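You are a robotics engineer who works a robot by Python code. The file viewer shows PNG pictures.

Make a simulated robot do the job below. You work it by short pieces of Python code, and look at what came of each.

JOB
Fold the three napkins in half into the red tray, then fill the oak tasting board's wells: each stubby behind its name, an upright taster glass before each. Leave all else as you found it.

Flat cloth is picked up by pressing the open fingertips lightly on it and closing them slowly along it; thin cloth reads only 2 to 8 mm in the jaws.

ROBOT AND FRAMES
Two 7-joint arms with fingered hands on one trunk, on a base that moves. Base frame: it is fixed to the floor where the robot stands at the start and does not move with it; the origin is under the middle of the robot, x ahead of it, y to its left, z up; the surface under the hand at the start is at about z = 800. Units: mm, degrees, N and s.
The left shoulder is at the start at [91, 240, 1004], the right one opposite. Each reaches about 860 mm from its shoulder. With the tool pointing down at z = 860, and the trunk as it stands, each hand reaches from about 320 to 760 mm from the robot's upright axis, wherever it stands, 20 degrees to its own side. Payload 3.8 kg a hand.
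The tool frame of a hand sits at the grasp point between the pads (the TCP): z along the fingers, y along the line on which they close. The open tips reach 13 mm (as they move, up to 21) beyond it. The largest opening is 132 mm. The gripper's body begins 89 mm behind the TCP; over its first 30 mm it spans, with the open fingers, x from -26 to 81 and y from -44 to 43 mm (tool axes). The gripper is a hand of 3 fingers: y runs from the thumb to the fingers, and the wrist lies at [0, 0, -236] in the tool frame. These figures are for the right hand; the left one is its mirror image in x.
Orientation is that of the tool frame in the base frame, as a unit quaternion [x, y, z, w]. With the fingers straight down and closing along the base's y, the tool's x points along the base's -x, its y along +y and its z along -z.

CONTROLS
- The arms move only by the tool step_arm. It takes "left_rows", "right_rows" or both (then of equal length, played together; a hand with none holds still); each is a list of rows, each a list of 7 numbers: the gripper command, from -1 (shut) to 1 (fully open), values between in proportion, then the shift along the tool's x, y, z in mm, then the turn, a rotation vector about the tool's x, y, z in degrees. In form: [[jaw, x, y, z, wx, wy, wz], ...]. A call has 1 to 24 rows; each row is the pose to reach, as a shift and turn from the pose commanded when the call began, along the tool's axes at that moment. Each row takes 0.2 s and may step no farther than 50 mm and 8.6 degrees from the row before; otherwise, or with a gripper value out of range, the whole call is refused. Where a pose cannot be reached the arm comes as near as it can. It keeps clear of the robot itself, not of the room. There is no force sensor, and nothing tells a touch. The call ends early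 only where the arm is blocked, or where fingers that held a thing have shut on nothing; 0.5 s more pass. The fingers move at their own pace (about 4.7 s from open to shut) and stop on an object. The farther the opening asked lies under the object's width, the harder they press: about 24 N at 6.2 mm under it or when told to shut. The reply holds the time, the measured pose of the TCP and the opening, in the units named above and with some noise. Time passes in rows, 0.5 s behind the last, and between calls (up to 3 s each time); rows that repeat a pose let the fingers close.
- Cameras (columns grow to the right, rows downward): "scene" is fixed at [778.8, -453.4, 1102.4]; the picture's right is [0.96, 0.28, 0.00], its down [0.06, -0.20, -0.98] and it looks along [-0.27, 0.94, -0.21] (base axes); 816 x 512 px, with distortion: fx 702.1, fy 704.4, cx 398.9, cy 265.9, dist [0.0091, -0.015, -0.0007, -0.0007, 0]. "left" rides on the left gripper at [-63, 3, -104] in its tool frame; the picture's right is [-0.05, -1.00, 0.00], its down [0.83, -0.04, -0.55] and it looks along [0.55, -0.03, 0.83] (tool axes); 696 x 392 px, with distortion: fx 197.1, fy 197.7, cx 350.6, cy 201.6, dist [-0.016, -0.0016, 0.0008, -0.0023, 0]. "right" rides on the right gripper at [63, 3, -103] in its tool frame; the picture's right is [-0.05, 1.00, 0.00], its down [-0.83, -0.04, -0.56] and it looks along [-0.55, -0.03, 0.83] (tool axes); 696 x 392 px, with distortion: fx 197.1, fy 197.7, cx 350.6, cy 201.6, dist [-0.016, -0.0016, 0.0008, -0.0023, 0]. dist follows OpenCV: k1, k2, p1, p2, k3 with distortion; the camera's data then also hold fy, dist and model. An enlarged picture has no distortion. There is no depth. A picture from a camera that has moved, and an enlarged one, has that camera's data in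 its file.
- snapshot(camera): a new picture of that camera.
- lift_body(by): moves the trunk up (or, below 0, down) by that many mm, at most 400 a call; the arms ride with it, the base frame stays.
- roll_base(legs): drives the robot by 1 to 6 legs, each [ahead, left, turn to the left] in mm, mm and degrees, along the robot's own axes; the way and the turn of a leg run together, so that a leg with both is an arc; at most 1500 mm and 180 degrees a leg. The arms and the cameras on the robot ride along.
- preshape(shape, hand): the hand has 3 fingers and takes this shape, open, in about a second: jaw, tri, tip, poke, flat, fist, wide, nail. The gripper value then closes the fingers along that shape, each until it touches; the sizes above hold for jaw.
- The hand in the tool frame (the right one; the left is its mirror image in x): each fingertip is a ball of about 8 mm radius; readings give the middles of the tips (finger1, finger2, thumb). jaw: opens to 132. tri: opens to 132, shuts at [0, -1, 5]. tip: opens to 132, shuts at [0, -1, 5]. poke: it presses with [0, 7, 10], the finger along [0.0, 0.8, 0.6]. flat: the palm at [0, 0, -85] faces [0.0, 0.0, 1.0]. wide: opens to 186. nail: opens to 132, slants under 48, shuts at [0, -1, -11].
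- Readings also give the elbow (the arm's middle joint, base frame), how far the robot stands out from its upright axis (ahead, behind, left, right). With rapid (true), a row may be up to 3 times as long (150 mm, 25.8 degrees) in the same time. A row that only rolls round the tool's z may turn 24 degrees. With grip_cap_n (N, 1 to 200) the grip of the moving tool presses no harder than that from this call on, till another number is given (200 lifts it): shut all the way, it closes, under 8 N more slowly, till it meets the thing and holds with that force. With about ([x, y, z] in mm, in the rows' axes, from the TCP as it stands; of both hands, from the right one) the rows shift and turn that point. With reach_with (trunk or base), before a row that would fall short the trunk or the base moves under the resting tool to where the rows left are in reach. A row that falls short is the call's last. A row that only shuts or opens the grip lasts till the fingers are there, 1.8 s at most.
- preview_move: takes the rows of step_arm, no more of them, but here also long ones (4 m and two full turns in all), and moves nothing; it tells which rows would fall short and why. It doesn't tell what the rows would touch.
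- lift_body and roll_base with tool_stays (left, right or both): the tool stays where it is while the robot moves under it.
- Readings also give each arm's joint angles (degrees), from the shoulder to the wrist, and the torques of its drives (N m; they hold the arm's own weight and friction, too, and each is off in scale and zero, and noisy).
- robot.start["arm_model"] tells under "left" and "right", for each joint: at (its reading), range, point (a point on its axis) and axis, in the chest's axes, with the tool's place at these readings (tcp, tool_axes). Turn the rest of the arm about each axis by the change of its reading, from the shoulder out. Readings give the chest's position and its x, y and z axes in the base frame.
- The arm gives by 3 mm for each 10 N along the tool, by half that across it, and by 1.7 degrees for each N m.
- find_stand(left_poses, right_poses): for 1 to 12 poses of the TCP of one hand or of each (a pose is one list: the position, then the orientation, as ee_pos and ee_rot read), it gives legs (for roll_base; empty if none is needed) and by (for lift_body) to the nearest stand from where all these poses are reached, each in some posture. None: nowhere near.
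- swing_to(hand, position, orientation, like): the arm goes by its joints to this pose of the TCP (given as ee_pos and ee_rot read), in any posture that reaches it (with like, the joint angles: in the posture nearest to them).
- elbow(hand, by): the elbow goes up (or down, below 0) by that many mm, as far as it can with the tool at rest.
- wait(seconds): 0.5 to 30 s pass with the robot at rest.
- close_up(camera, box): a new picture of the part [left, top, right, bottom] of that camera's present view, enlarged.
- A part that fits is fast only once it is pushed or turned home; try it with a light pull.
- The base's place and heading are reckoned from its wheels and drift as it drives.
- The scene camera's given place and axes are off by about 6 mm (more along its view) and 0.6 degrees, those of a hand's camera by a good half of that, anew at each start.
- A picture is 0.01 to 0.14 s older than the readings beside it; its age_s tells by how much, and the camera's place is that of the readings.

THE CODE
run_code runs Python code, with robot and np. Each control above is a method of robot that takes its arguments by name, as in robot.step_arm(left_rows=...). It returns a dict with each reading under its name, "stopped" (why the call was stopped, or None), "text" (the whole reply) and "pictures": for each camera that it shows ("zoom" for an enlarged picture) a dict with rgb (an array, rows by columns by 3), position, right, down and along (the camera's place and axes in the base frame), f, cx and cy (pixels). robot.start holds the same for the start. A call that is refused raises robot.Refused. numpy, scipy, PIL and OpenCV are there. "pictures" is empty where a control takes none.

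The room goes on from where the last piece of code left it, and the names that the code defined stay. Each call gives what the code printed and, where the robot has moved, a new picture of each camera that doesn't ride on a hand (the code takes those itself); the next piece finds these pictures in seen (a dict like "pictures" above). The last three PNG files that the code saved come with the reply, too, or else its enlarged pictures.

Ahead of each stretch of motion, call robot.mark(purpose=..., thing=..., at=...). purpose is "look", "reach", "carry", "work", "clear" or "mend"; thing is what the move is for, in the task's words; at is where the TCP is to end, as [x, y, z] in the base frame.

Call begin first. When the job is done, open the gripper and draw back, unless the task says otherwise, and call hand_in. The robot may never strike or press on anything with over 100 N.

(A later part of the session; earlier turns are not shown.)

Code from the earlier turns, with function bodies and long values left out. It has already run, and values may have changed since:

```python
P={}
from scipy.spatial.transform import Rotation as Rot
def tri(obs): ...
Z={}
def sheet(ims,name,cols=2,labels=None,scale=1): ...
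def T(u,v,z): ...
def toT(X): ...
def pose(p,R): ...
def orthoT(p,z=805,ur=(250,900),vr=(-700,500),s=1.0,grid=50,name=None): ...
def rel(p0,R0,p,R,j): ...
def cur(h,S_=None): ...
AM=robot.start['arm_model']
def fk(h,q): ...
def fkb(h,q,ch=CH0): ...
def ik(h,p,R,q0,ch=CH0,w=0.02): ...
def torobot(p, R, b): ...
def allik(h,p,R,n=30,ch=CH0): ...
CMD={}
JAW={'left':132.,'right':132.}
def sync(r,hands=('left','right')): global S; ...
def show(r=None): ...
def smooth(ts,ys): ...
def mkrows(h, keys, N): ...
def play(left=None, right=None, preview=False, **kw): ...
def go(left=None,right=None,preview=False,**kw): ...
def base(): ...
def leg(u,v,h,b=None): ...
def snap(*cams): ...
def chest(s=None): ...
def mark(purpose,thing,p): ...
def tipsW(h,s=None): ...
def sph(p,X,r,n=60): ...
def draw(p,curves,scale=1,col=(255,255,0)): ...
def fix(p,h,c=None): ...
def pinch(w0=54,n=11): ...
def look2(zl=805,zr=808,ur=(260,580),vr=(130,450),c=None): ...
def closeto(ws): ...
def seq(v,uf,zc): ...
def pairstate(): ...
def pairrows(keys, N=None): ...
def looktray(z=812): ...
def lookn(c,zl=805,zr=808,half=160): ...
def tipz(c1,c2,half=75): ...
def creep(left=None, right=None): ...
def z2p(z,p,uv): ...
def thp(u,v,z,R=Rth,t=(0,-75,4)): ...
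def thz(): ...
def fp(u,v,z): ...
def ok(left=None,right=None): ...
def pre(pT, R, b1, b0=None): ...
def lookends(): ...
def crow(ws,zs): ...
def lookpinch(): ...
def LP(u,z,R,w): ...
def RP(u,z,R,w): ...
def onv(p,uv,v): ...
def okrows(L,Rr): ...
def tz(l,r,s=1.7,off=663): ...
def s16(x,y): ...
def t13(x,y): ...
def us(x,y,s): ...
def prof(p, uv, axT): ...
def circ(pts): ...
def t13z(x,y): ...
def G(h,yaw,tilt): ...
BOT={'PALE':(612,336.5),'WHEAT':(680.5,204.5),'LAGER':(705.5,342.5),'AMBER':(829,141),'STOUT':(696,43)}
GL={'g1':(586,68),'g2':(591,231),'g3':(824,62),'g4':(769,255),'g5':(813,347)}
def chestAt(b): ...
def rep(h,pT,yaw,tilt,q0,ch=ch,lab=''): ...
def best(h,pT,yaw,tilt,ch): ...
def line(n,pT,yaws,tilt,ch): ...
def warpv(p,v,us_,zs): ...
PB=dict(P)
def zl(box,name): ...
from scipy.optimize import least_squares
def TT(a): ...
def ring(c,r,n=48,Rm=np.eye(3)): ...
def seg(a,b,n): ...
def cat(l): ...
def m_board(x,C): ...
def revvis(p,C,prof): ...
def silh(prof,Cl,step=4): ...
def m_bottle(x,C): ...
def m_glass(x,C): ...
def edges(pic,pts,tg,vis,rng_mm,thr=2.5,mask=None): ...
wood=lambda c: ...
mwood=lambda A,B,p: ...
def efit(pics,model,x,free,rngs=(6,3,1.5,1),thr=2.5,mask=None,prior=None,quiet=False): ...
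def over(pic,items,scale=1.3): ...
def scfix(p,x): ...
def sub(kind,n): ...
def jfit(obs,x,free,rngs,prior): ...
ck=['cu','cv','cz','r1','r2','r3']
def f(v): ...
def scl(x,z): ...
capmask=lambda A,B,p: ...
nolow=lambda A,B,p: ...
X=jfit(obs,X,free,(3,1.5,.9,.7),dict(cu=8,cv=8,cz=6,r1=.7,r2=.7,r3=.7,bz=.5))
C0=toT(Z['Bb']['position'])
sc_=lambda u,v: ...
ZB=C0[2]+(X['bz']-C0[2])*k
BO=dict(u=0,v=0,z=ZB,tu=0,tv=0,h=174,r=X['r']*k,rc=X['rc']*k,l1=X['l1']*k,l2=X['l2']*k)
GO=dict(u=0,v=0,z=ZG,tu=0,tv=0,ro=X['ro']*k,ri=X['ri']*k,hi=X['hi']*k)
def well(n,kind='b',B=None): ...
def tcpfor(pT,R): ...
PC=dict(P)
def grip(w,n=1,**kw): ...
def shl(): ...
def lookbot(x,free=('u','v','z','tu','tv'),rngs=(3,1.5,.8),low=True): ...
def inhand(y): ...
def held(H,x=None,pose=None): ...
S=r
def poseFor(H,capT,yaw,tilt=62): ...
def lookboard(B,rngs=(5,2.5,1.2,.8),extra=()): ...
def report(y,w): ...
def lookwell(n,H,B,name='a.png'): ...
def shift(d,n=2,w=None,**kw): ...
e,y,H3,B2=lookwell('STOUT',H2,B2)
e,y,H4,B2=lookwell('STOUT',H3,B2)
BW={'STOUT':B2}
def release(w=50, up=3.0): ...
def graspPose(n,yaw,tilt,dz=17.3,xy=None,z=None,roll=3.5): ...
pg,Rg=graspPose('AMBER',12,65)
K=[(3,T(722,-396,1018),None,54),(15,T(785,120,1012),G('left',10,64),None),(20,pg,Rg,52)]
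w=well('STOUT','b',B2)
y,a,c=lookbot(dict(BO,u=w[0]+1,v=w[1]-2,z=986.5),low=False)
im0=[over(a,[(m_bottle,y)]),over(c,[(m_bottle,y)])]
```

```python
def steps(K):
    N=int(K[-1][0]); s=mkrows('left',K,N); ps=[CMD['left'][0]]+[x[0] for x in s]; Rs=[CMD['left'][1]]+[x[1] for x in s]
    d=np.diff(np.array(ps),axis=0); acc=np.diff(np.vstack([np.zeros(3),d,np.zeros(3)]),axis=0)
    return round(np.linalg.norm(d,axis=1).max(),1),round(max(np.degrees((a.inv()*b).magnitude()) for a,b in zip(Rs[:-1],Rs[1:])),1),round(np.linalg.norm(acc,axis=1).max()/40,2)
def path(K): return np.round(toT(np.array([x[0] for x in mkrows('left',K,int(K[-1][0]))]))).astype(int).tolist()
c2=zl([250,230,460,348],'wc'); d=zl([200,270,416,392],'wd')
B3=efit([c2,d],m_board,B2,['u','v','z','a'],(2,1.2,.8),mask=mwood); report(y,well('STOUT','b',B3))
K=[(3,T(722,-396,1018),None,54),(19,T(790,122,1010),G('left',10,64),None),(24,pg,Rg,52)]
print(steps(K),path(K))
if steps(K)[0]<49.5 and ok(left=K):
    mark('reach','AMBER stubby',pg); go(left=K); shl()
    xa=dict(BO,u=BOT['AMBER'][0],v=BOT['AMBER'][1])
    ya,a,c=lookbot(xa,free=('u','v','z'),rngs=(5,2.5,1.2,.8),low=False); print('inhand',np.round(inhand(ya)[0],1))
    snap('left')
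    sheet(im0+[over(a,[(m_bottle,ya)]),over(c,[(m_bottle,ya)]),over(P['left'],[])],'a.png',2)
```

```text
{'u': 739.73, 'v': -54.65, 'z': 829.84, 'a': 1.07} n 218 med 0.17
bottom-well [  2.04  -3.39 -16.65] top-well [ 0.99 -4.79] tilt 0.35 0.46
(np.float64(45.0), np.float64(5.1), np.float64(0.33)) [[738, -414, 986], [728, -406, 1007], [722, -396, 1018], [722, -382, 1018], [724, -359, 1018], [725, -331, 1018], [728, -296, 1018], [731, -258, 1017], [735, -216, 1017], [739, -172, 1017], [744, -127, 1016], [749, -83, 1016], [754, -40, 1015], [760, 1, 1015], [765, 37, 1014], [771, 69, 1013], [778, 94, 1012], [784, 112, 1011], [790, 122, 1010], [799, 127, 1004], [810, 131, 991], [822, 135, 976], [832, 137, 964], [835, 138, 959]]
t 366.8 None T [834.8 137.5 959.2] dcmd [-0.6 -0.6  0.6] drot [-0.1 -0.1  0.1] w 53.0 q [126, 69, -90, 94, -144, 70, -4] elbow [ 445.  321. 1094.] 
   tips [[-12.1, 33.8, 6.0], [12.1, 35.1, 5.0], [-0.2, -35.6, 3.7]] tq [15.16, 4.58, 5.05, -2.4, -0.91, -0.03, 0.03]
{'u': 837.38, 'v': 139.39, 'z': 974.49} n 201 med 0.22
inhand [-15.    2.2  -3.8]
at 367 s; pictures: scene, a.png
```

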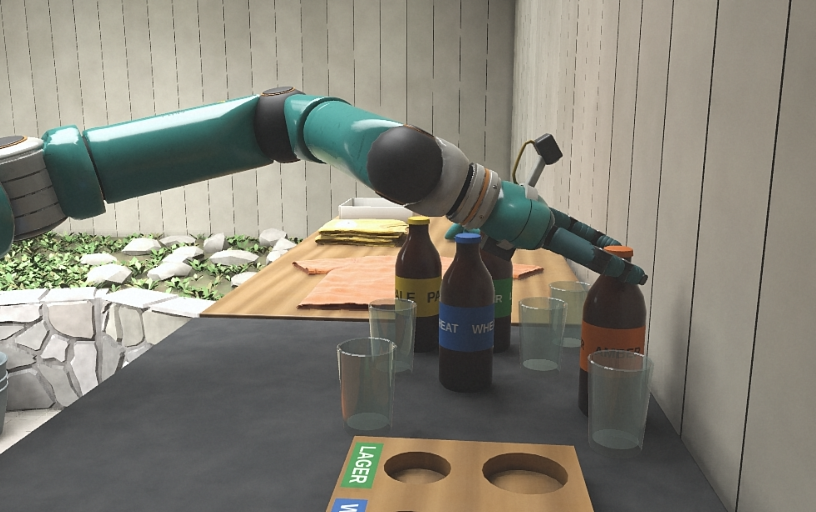

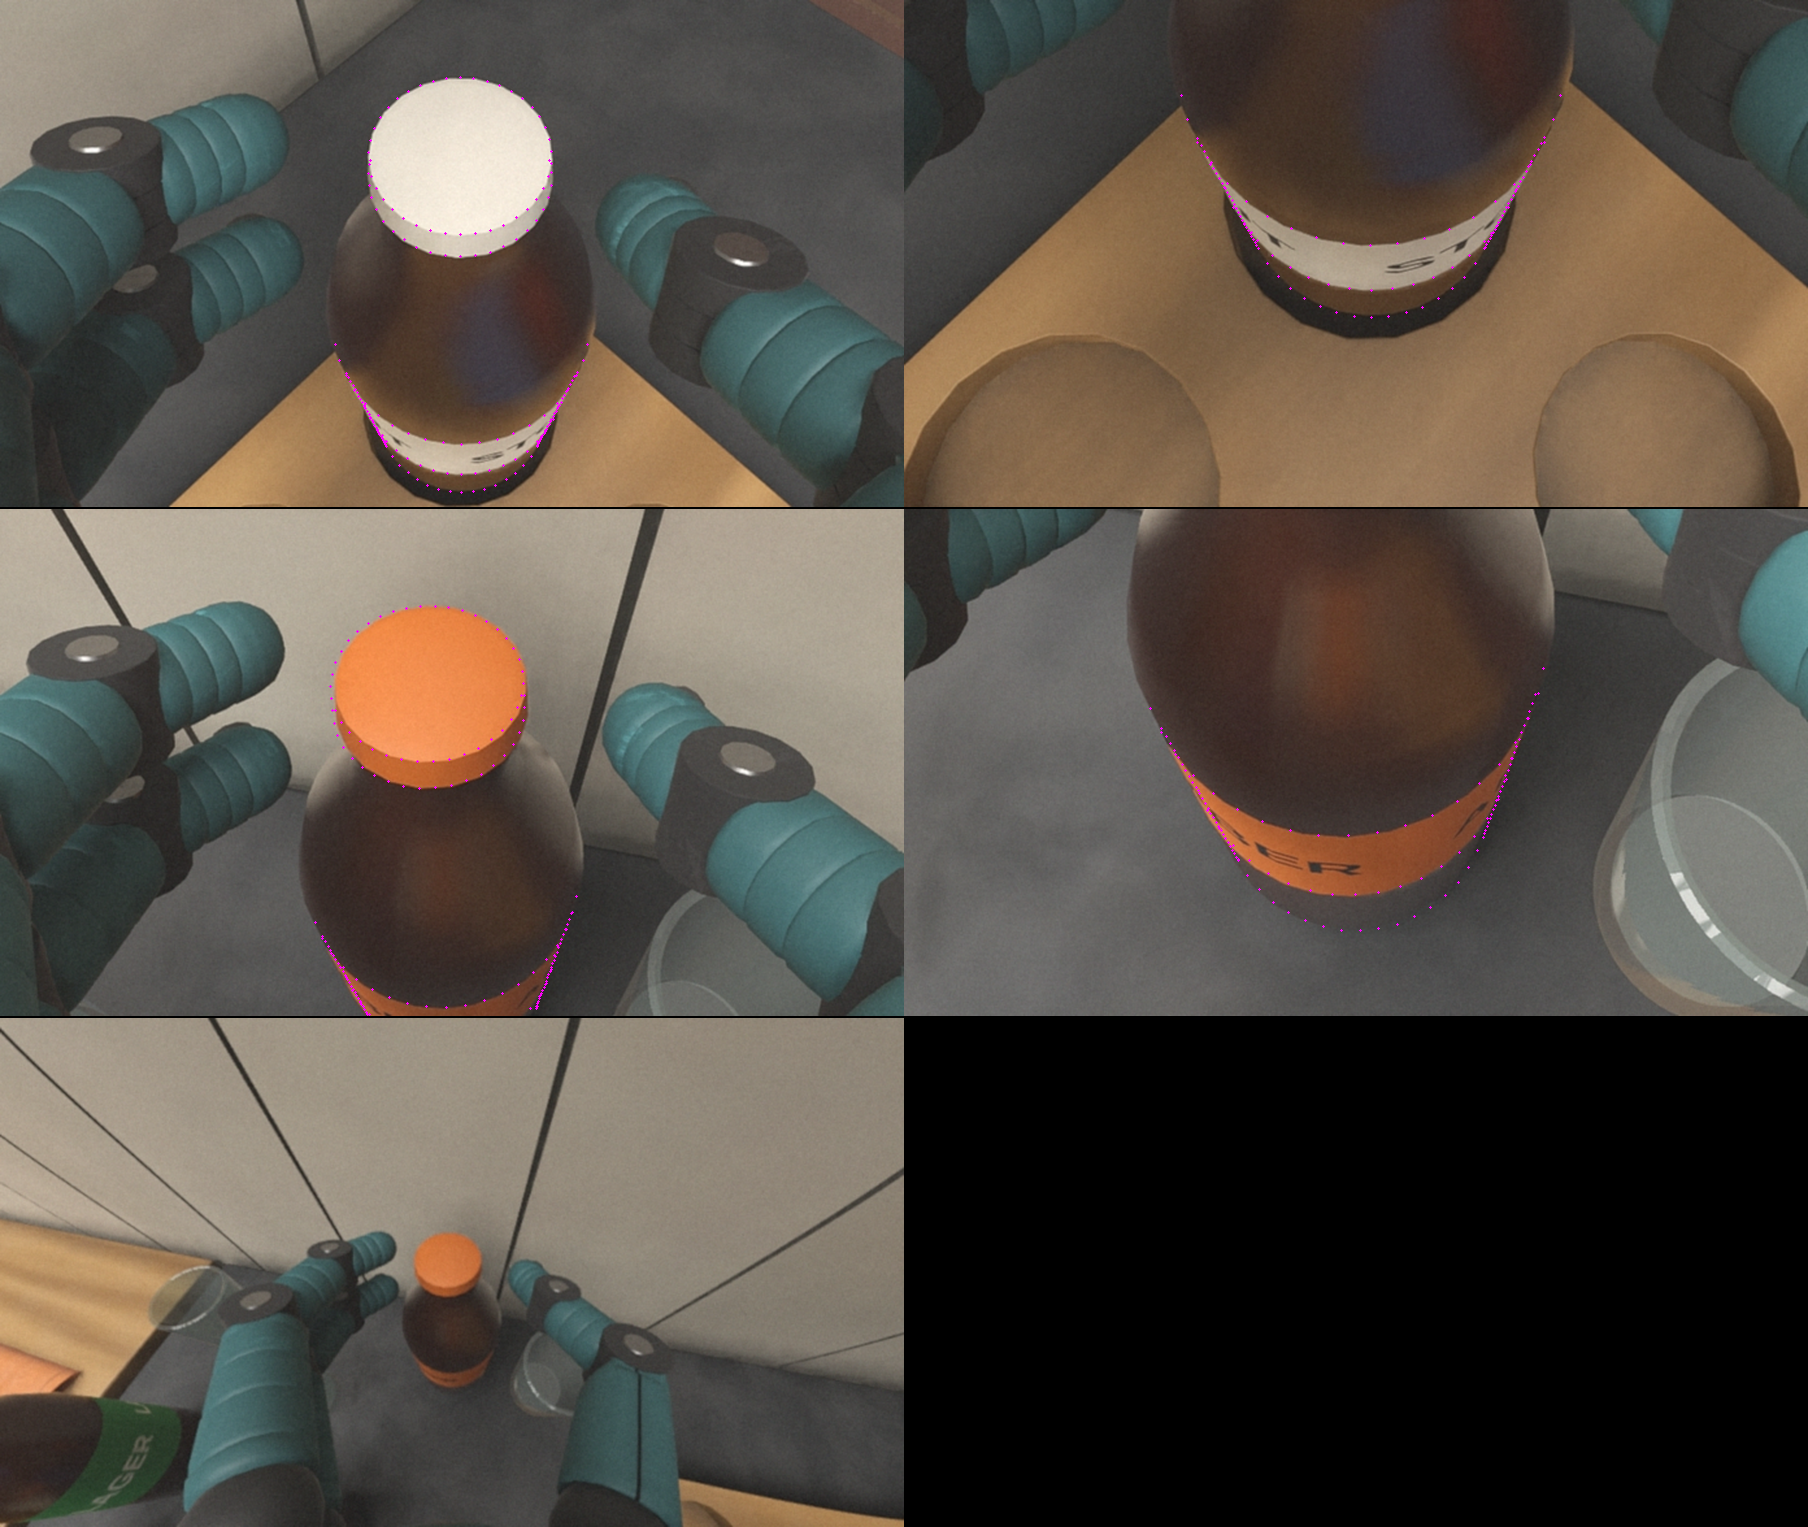

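```python
def pick(n,y0):
    mark('reach',n+' stubby',CMD['left'][0]); grip(18,2); shl()
    if not 22<S['left_width']<32: print('BAD WIDTH'); return None,None
    y,a,c=lookbot(y0,low=False); H=inhand(y); print('closed',np.round(H[0],1),np.round(H[1],3)); ims=[over(a,[(m_bottle,y)]),over(c,[(m_bottle,y)])]
    mark('carry',n+' stubby',T(*well(n)[:2],972))
    shift((0,0,16),3); shl()
    y,a,c=lookbot(held(H),rngs=(5,2.5,1.2,.8),low=False); H=inhand(y); print('lifted',np.round(H[0],1),np.round(H[1],3),'upper finger under top',round(float((np.array([-12,19,5])-H[0])@H[1]),1))
    sheet(ims+[over(a,[(m_bottle,y)]),over(c,[(m_bottle,y)])],'a.png',2)
    return y,H
y,H1=pick('AMBER',ya)
```

```text
t 368.1 None T [835.4 137.8 960.5] dcmd [-0.1 -0.3  1.9] drot [ 0.1 -0.  -0.1] w 24.2 q [126, 69, -90, 94, -143, 70, -4] elbow [ 445.  322. 1094.] 
   tips [[-11.6, 17.9, 4.7], [11.6, 21.0, 4.8], [-0.4, -19.2, 2.8]] tq [14.23, 2.71, 4.76, -1.16, -0.46, -0.16, 0.01]
{'u': 836.28, 'v': 138.19, 'z': 974.77, 'tu': 0.8, 'tv': 1.0} n 203 med 0.1
closed [-13.3   1.1  -5.1] [ 0.898 -0.048  0.437]
t 369.2 None T [835.3 138.  974.8] dcmd [-0.2 -0.1  0.2] drot [-0.   0.1  0. ] w 23.8 q [127, 70, -90, 94, -142, 70, -6] elbow [ 443.  323. 1100.] 
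   tips [[-11.6, 17.9, 4.7], [11.6, 21.0, 4.8], [-0.4, -19.2, 2.8]] tq [17.81, 5.62, 6.54, -2.67, -2.34, -0.01, 0.0]
{'u': 835.54, 'v': 138.61, 'z': 988.29, 'tu': 2.88, 'tv': -0.32} n 198 med 0.09
lifted [-12.3   1.3  -5.4] [ 0.882 -0.077  0.465] upper finger under top 3.7
at 369 s; pictures: scene, a.png
```

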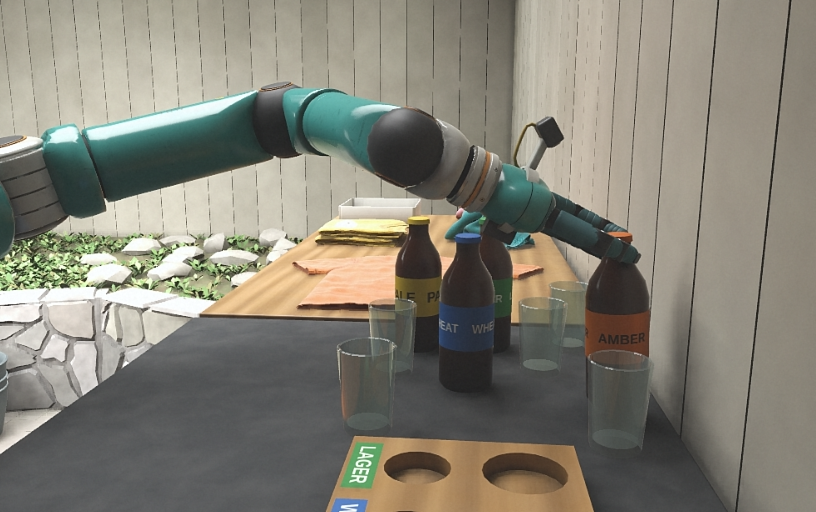

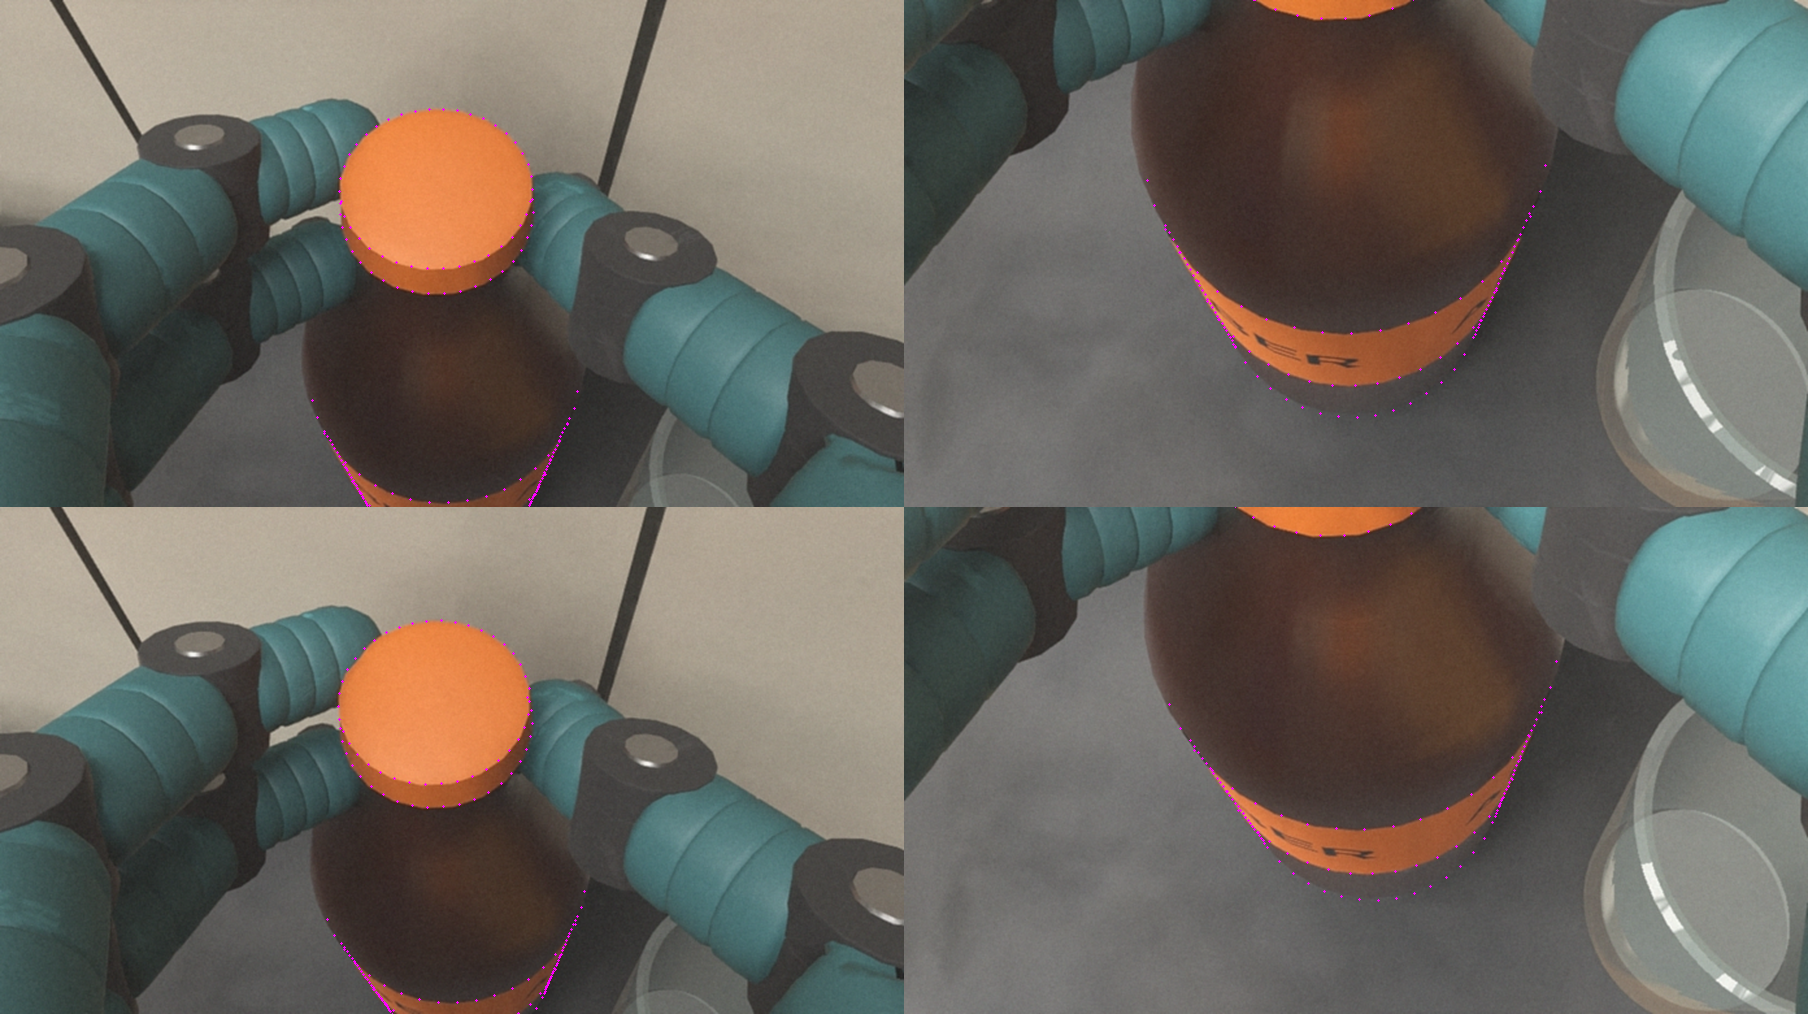

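```python
def Hpred(H,k=.55):
    dn=cur('left')[1].inv().apply([0,0,-1.]); a=H[1]+k*(H[1]-dn); return (H[0]+[.15,0,0],a/np.linalg.norm(a))
Hp=Hpred(H1); w=well('AMBER','b',B3); print(w,Hp)
k1=poseFor(Hp,(822,137,1078),10); k1b=poseFor(Hp,(785,-10,1078),-8); k2=poseFor(Hp,(w[0],w[1]+8,1026),-41); k3=poseFor(Hp,(w[0],w[1],1009.5),-42)
K=[(6,*k1,None),(12,*k1b,None),(21,*k2,None),(24,*k3,None)]
print(steps(K),path(K))
if steps(K)[0]<49.5 and ok(left=K):
    mark('carry','AMBER stubby',k3[0]); go(left=K); shl()
    e,y,H2,B2=lookwell('AMBER',Hp,B3)
```

```text
[ 744.85547979 -329.9341588   829.84074766] (array([-12.16279743,   1.34433907,  -5.37785093]), array([ 0.868602  , -0.08551638,  0.48807532]))
(np.float64(45.7), np.float64(4.7), np.float64(0.31)) [[835, 138, 981], [833, 138, 998], [831, 138, 1020], [828, 137, 1041], [824, 137, 1058], [821, 137, 1065], [816, 129, 1065], [810, 111, 1065], [804, 84, 1065], [796, 53, 1065], [790, 20, 1065], [784, -10, 1065], [778, -43, 1063], [772, -82, 1060], [766, -126, 1055], [761, -170, 1049], [755, -214, 1041], [751, -254, 1034], [747, -287, 1026], [745, -310, 1019], [744, -321, 1013], [744, -325, 1006], [744, -328, 999], [744, -329, 996]]
t 374.3 None T [ 744.1 -329.2  996.5] dcmd [0.3 0.  0.3] drot [ 0.  -0.2 -0. ] w 23.5 q [134, 26, -81, 63, -121, 45, -43] elbow [ 473.   79. 1095.] 
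   tips [[-11.6, 17.9, 4.7], [11.3, 20.0, 4.7], [-0.4, -19.2, 2.8]] tq [21.18, 7.56, 5.63, -2.43, -1.5, -1.01, 0.05]
{'u': 745.1, 'v': -329.46, 'z': 1009.23, 'tu': 0.52, 'tv': -1.08} n 210 med 0.15
{'u': 740.11, 'v': -54.41, 'z': 829.05, 'a': 1.09} n 270 med 0.2
bottom-well [ 1.37 -3.04  6.17] top-well [-0.23  0.23] tilt 0.52 -1.08
inhand [-11.47   1.58  -5.38] [ 0.859 -0.095  0.502]
at 374 s; pictures: scene, a.png
```

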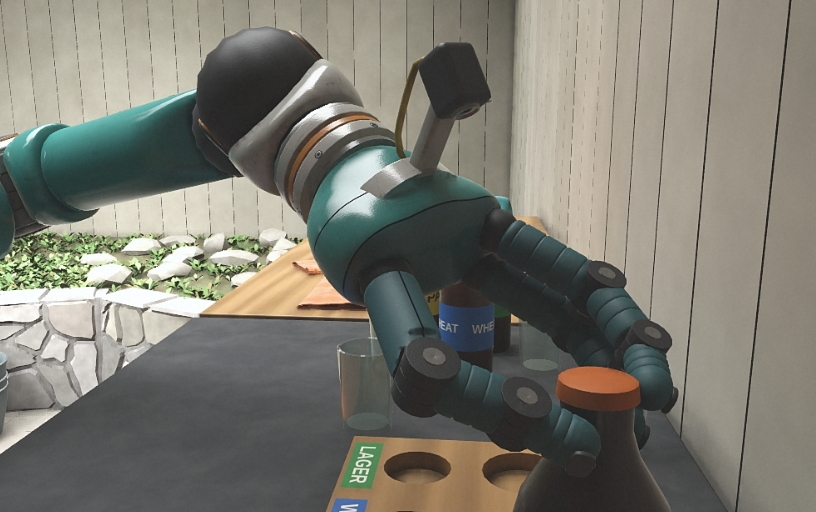

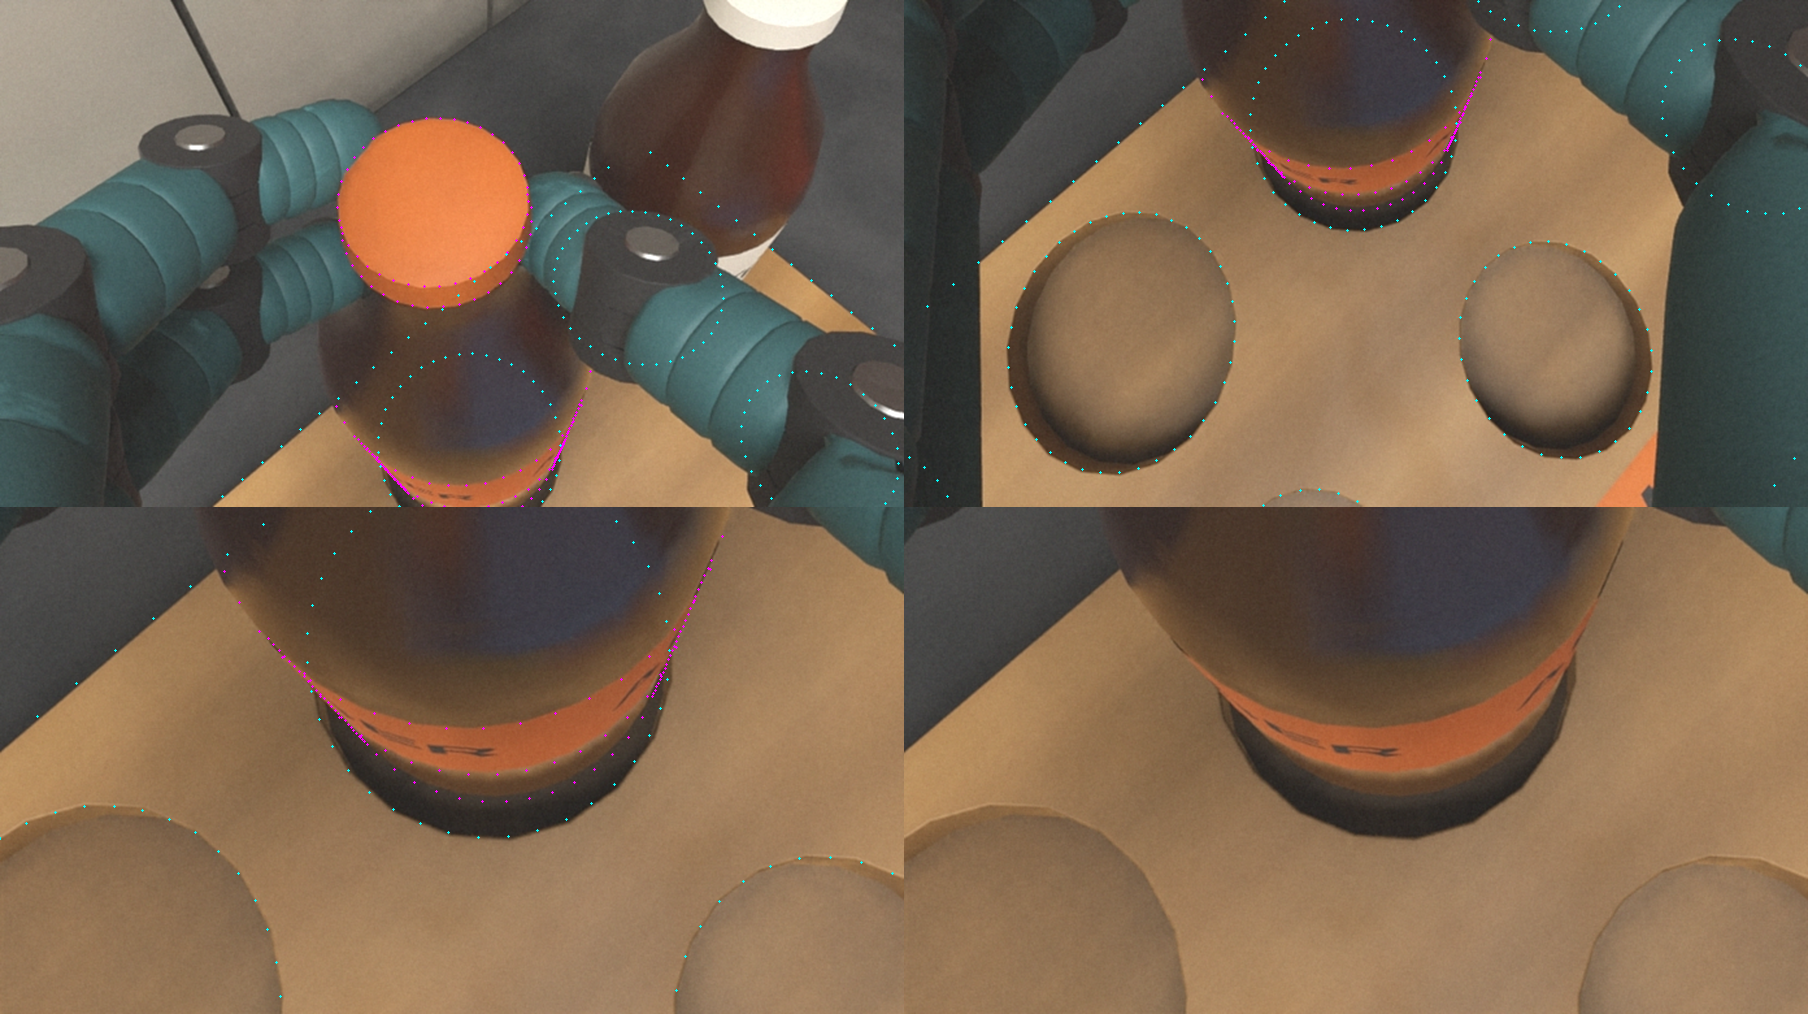

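```python
def enter(e,depth=4,bias=(0,0)):
    p=CMD['left'][0]; d=np.array([-e[0]+bias[0],-e[1]+bias[1],0])
    K=[(2,p+T(d[0],d[1],-max(0,e[2]-4)),None,None),(4,p+T(d[0],d[1],-e[2]-depth),None,None)]
    go(left=K); shl()
enter(e,4,(-.2,0))
e,y,H3,B2=lookwell('AMBER',H2,B2)
```

```text
t 375.4 None T [ 742.4 -326.8  986.2] dcmd [ 0.2 -0.6  0.2] drot [ 0.1 -0.   0. ] w 23.5 q [133, 26, -82, 65, -123, 45, -41] elbow [ 475.   83. 1090.] 
   tips [[-11.6, 17.9, 4.7], [11.3, 20.0, 4.7], [-0.4, -19.2, 2.8]] tq [21.34, 7.65, 5.76, -2.8, -1.48, -0.98, 0.02]
{'u': 743.25, 'v': -326.9, 'z': 999.17, 'tu': 0.53, 'tv': -1.03} n 212 med 0.16
{'u': 739.96, 'v': -54.43, 'z': 829.4, 'a': 1.1} n 261 med 0.2
bottom-well [-0.4  -0.3  -4.23] top-well [-2.02  2.81] tilt 0.53 -1.03
inhand [-11.57   1.6   -5.69] [ 0.859 -0.094  0.504]
at 375 s; pictures: scene, a.png
```

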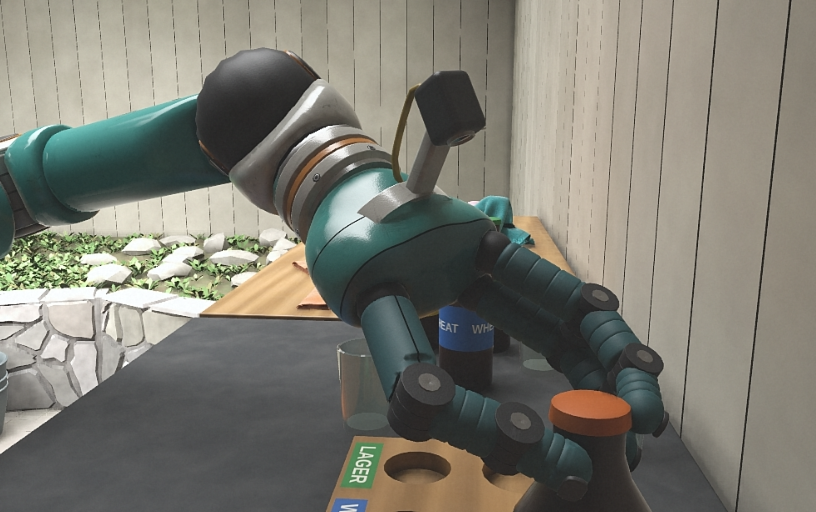

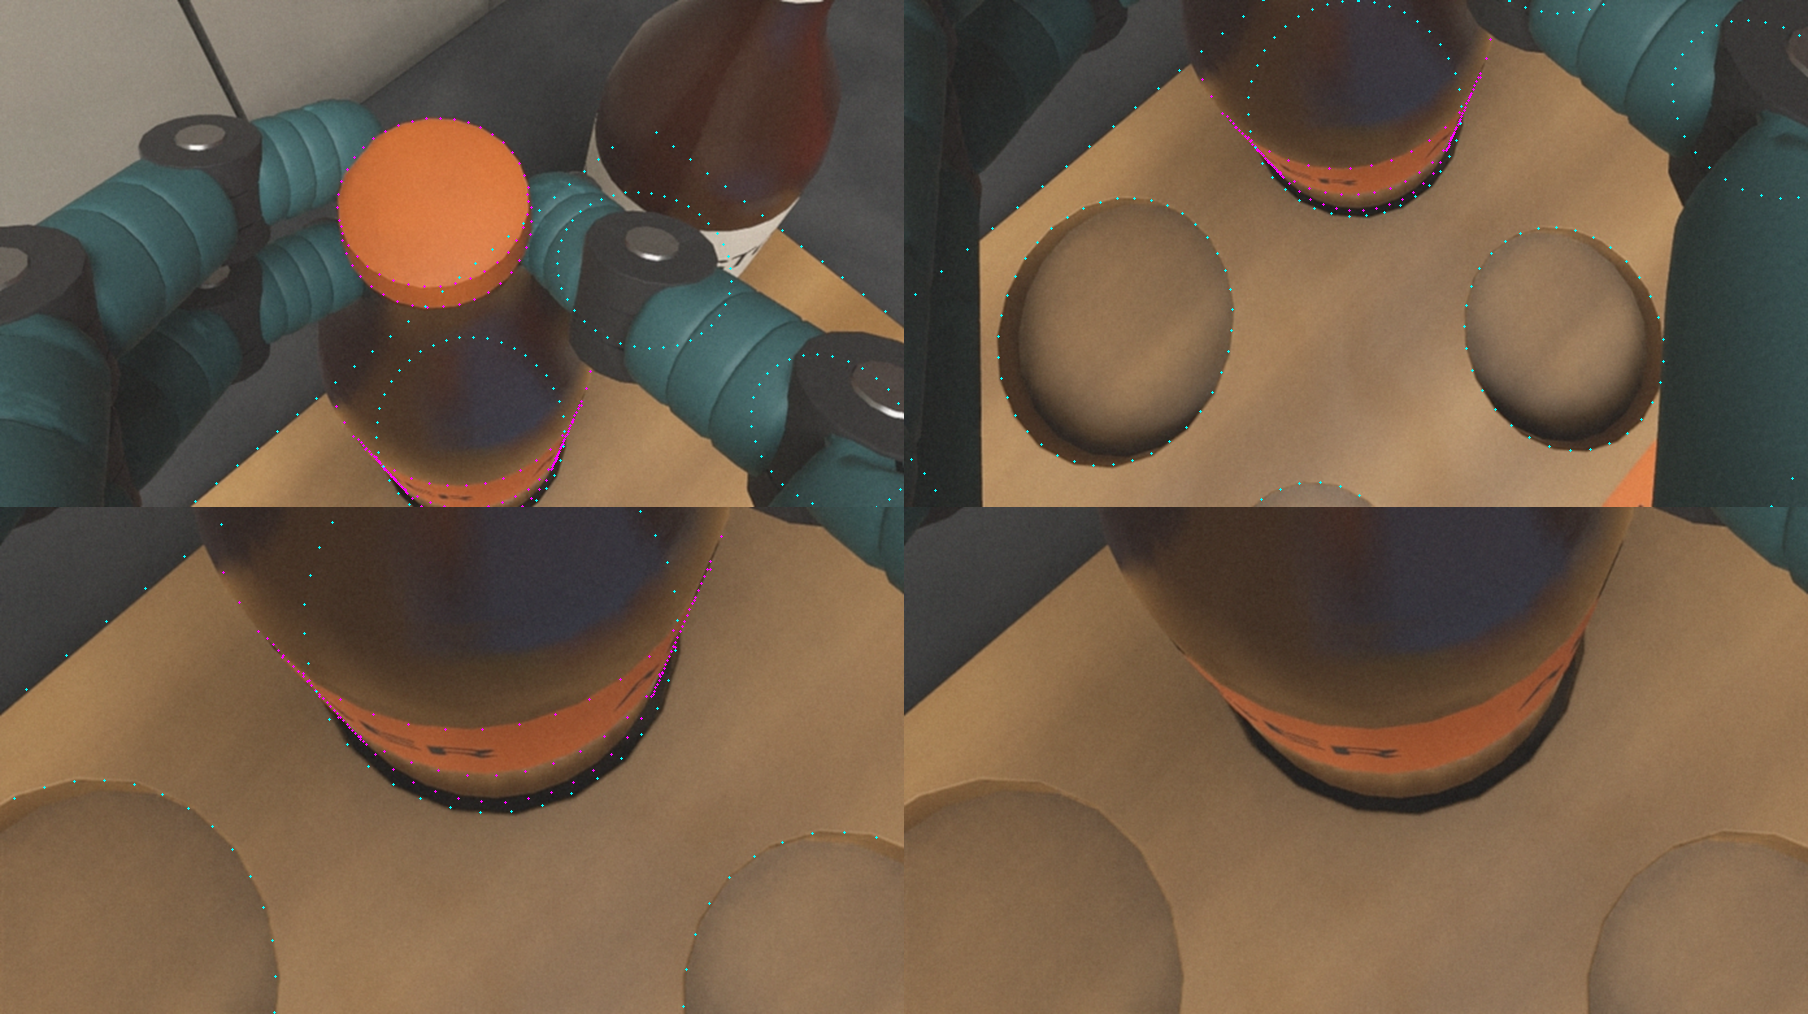

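```python
shift((1.0,-1.2,-14),4); shl()
e,y,H4,B2=lookwell('AMBER',H3,B2); BW['AMBER']=B2
lag=cur('left')[0][2]-CMD['left'][0][2]
if e[2]<-14.5:
    mark('clear','AMBER stubby',T(722,-305,1020)); release(50,max(1.5,lag)); shl()
    w=well('AMBER','b',B2); y,a,c=lookbot(dict(BO,u=w[0]+1,v=w[1]-2,z=987),rngs=(5,2.5,1.2,.8),low=False); report(y,w)
    sheet([over(a,[(m_bottle,y)]),over(c,[(m_bottle,y)])],'a.png',2)
XS={k:X[k] for k in ck}; cs=toT(Z['sb1']['position']); cn_=C0+(cs+[X['cu'],X['cv'],X['cz']]-C0)*.97; XS['cu'],XS['cv'],XS['cz']=cn_-cs
s1=scfix(Z['sb1'],XS); LB=fix(PB['left'],'left'); LC=fix(PC['left'],'left')
xp=efit([s1],m_bottle,dict(BO,u=BOT['PALE'][0],v=BOT['PALE'][1]),['u','v'],(6,3,1.5,.8),mask=lambda A,B,p:p[:,2]>885)
xl=efit([s1],m_bottle,dict(BO,u=BOT['LAGER'][0],v=BOT['LAGER'][1]),['u','v'],(4,3,1.5,.8),mask=lambda A,B,p:p[:,2]>960)
x2=efit([s1],m_glass,dict(GO,u=GL['g2'][0],v=GL['g2'][1]),['u','v'],(4,2,1,.8),thr=2)
x4=efit([s1,Z['Bw']],m_glass,dict(GO,u=GL['g4'][0],v=GL['g4'][1]),['u','v'],(3,2,1,.8),thr=2)
x5=efit([s1,Z['Bw']],m_glass,dict(GO,u=GL['g5'][0],v=GL['g5'][1]),['u','v'],(3,2,1,.8),thr=2)
it=[(m_bottle,xp),(m_bottle,xl),(m_glass,x2),(m_glass,x4),(m_glass,x5)]
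sheet([over(s1,it,1.6),over(LB,it,2)],'b.png',1)
```

```text
t 376.5 None T [ 743.4 -327.7  974.1] dcmd [ 0.2 -0.3  2.1] drot [ 0.1 -0.3  0.1] w 23.5 q [132, 26, -83, 65, -124, 44, -39] elbow [ 475.   83. 1087.] 
   tips [[-11.6, 17.9, 4.7], [11.3, 20.0, 4.7], [-0.4, -19.2, 2.8]] tq [19.48, 7.1, 5.47, -2.31, -0.9, -0.54, 0.02]
{'u': 744.38, 'v': -327.82, 'z': 987.27, 'tu': 0.73, 'tv': -0.9} n 211 med 0.12
{'u': 740.03, 'v': -54.53, 'z': 829.29, 'a': 1.09} n 241 med 0.23
bottom-well [  1.33  -0.73 -16.02] top-well [-0.89  1.99] tilt 0.73 -0.9
inhand [-11.83   1.74  -5.6 ] [ 0.86  -0.093  0.502]
t 378.4 None T [ 743.4 -327.5  974.1] dcmd [ 0.2 -0.1  0. ] drot [ 0.1 -0.2  0.1] w 49.8 q [132, 26, -83, 65, -124, 44, -39] elbow [ 475.   82. 1087.] 
   tips [[-11.8, 32.8, 4.4], [11.9, 33.3, 4.5], [0.2, -33.5, 3.2]] tq [17.98, 5.9, 4.52, -1.25, -0.69, -0.44, 0.03]
{'u': 746.89, 'v': -334.35, 'z': 986.34, 'tu': 0.23, 'tv': 0.53} n 216 med 0.11
bottom-well [  2.33  -2.91 -16.95] top-well [ 1.62 -4.54] tilt 0.23 0.53
{'u': 619.25, 'v': 337.02} n 99 med 0.19
{'u': 712.36, 'v': 343.42} n 30 med 0.13
{'u': 597.86, 'v': 231.85} n 108 med 0.15
{'u': 777.73, 'v': 259.22} n 169 med 0.2
{'u': 822.19, 'v': 354.92} n 210 med 0.36
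at 378 s; pictures: scene, a.png, b.png
```

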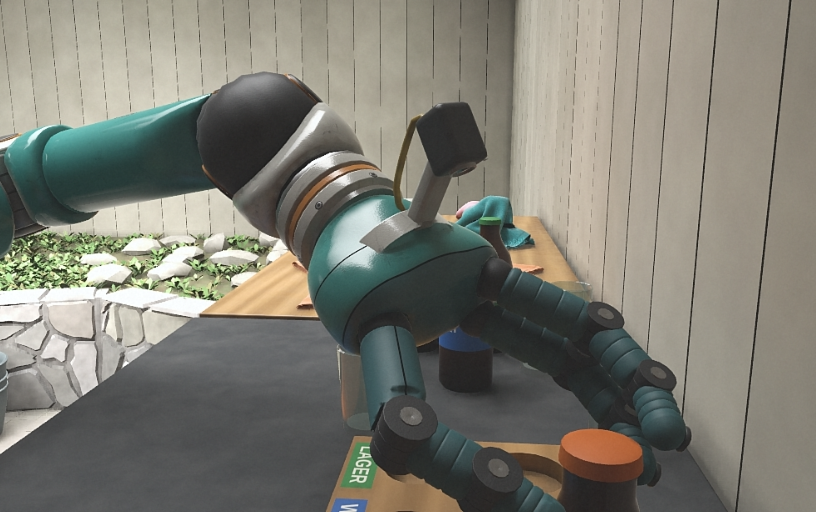

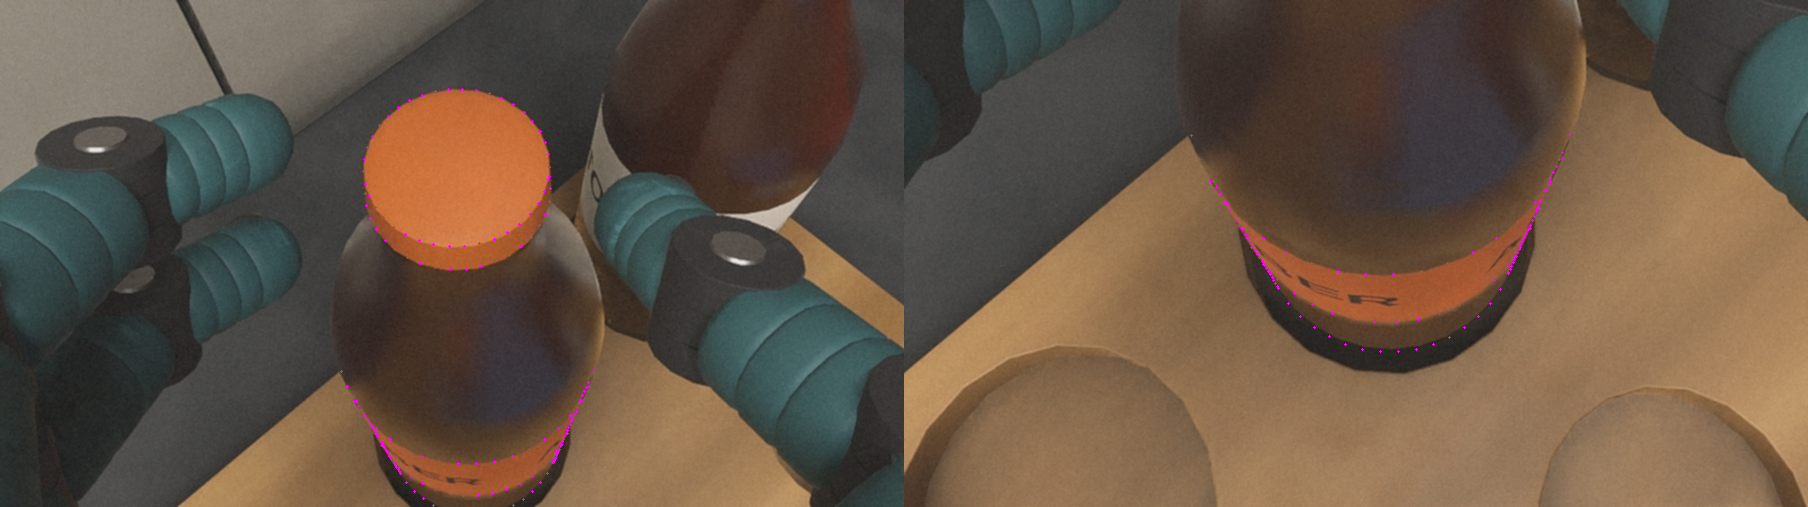

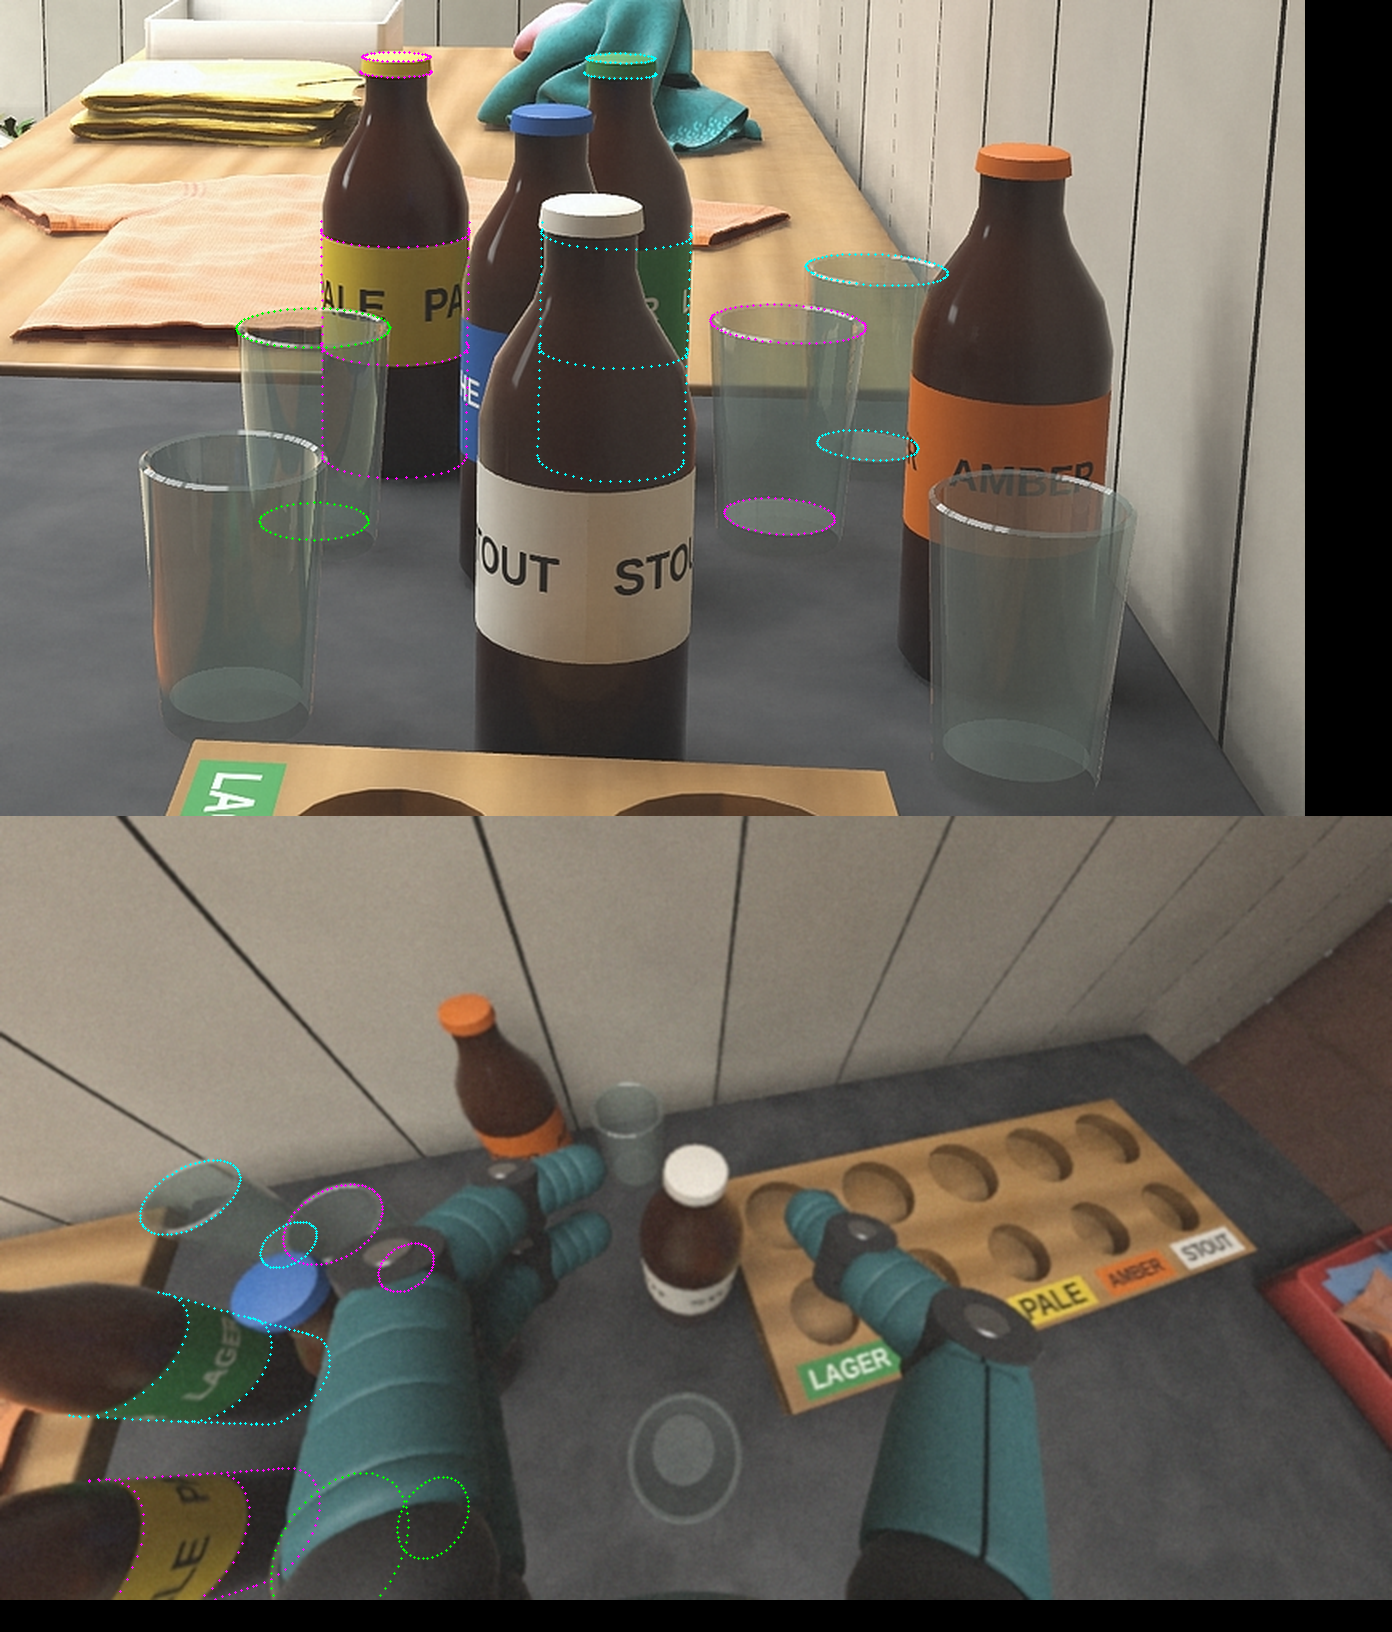

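```python
BOT['PALE']=(xp['u'],xp['v']); BOT['LAGER']=(xl['u'],xl['v'])
for n,x in(('g2',x2),('g4',x4),('g5',x5)): GL[n]=(x['u'],x['v'])
def simq(K,q0=None,every=3):
    q=np.array(S['left_joint angles'] if q0 is None else q0,float); ch=chest(); rg=np.array(AM['left']['range']); out=[]
    for i,(p,R,w) in enumerate(mkrows('left',K,int(K[-1][0]))):
        qp=q.copy(); Rm=R.as_matrix()
        def f(q):
            pp,RR,_=fkb('left',q,ch)
            return np.r_[pp-p,Rot.from_matrix(RR@Rm.T).as_rotvec()*300,.05*(q-qp),.1*np.maximum(0,q-rg[:,1]+12),.1*np.maximum(0,rg[:,0]+12-q)]
        r=least_squares(f,np.clip(q,rg[:,0]+.1,rg[:,1]-.1),bounds=(rg[:,0],rg[:,1])); q=r.x
        if i%every==every-1: print(i+1,np.round(toT(p)).astype(int).tolist(),np.round(q).astype(int).tolist(),'e',round(np.linalg.norm(r.fun[:6]),1),'elbow',np.round(toT(fkb('left',q,ch)[2][3])).astype(int).tolist())
pg,Rg=graspPose('PALE',3,60)
K=[(3,T(724,-308,1018),None,54),(12,T(660,40,1024),G('left',-17,59),None),(20,T(602,330,1018),G('left',2,59),None),(24,pg,Rg,52)]
print(steps(K),ok(left=K)); simq(K)
Hx=(np.array([-11.8,1.4,-4.2]),np.array([.82,-.08,.567])); w=well('PALE','b',B2)
K2=K+[(30,*poseFor(Hx,(612,335,1078),1),None),(35,*poseFor(Hx,(600,203,1078),-12),None),(41,*poseFor(Hx,(660,0,1075),-28),None),(48,*poseFor(Hx,(w[0],w[1],1010),-39),None)]
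print(ok(left=K2)); simq(K2,every=4)
```

```text
(np.float64(48.6), np.float64(3.8), np.float64(0.34)) True
3 [724, -308, 1018] [136, 31, -81, 73, -121, 48, -39] e 0.0 elbow [475, 107, 1114]
6 [703, -230, 1022] [135, 45, -81, 92, -125, 56, -28] e 0.0 elbow [477, 182, 1125]
9 [682, -93, 1023] [134, 65, -80, 114, -126, 64, -18] e 0.0 elbow [448, 291, 1132]
12 [660, 40, 1024] [133, 85, -79, 128, -123, 67, -16] e 0.0 elbow [383, 386, 1130]
15 [633, 174, 1023] [132, 108, -79, 135, -118, 62, -23] e 0.0 elbow [277, 458, 1116]
18 [608, 295, 1021] [131, 128, -82, 134, -112, 55, -35] e 0.0 elbow [174, 482, 1096]
21 [604, 333, 1008] [129, 132, -84, 134, -115, 53, -36] e 0.0 elbow [152, 483, 1093]
24 [615, 337, 959] [126, 130, -93, 136, -131, 49, -27] e 0.0 elbow [162, 483, 1094]
True
4 [717, -292, 1019] [136, 35, -81, 78, -122, 50, -36] e 0.0 elbow [477, 125, 1118]
8 [689, -142, 1023] [135, 58, -80, 107, -126, 62, -21] e 0.0 elbow [463, 254, 1131]
12 [660, 40, 1024] [133, 85, -79, 128, -123, 67, -16] e 0.0 elbow [383, 386, 1130]
16 [624, 219, 1023] [132, 116, -80, 136, -115, 60, -27] e 0.0 elbow [236, 472, 1108]
20 [602, 330, 1018] [130, 132, -83, 133, -112, 54, -38] e 0.0 elbow [151, 483, 1092]
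24 [615, 337, 959] [126, 130, -93, 136, -131, 49, -27] e 0.0 elbow [162, 483, 1094]
28 [612, 336, 1038] [132, 127, -79, 129, -108, 62, -44] e 0.0 elbow [175, 482, 1097]
32 [603, 302, 1066] [135, 124, -75, 128, -101, 67, -48] e 0.0 elbow [191, 481, 1100]
36 [600, 173, 1066] [137, 110, -72, 134, -102, 69, -39] e 0.0 elbow [264, 461, 1120]
40 [645, 36, 1064] [136, 87, -74, 123, -108, 67, -35] e 0.0 elbow [374, 390, 1140]
44 [701, -125, 1036] [135, 59, -77, 102, -115, 61, -36] e 0.0 elbow [459, 263, 1133]
48 [741, -236, 998] [133, 40, -79, 79, -117, 53, -43] e 0.0 elbow [482, 159, 1107]
at 378 s; pictures: scene
```

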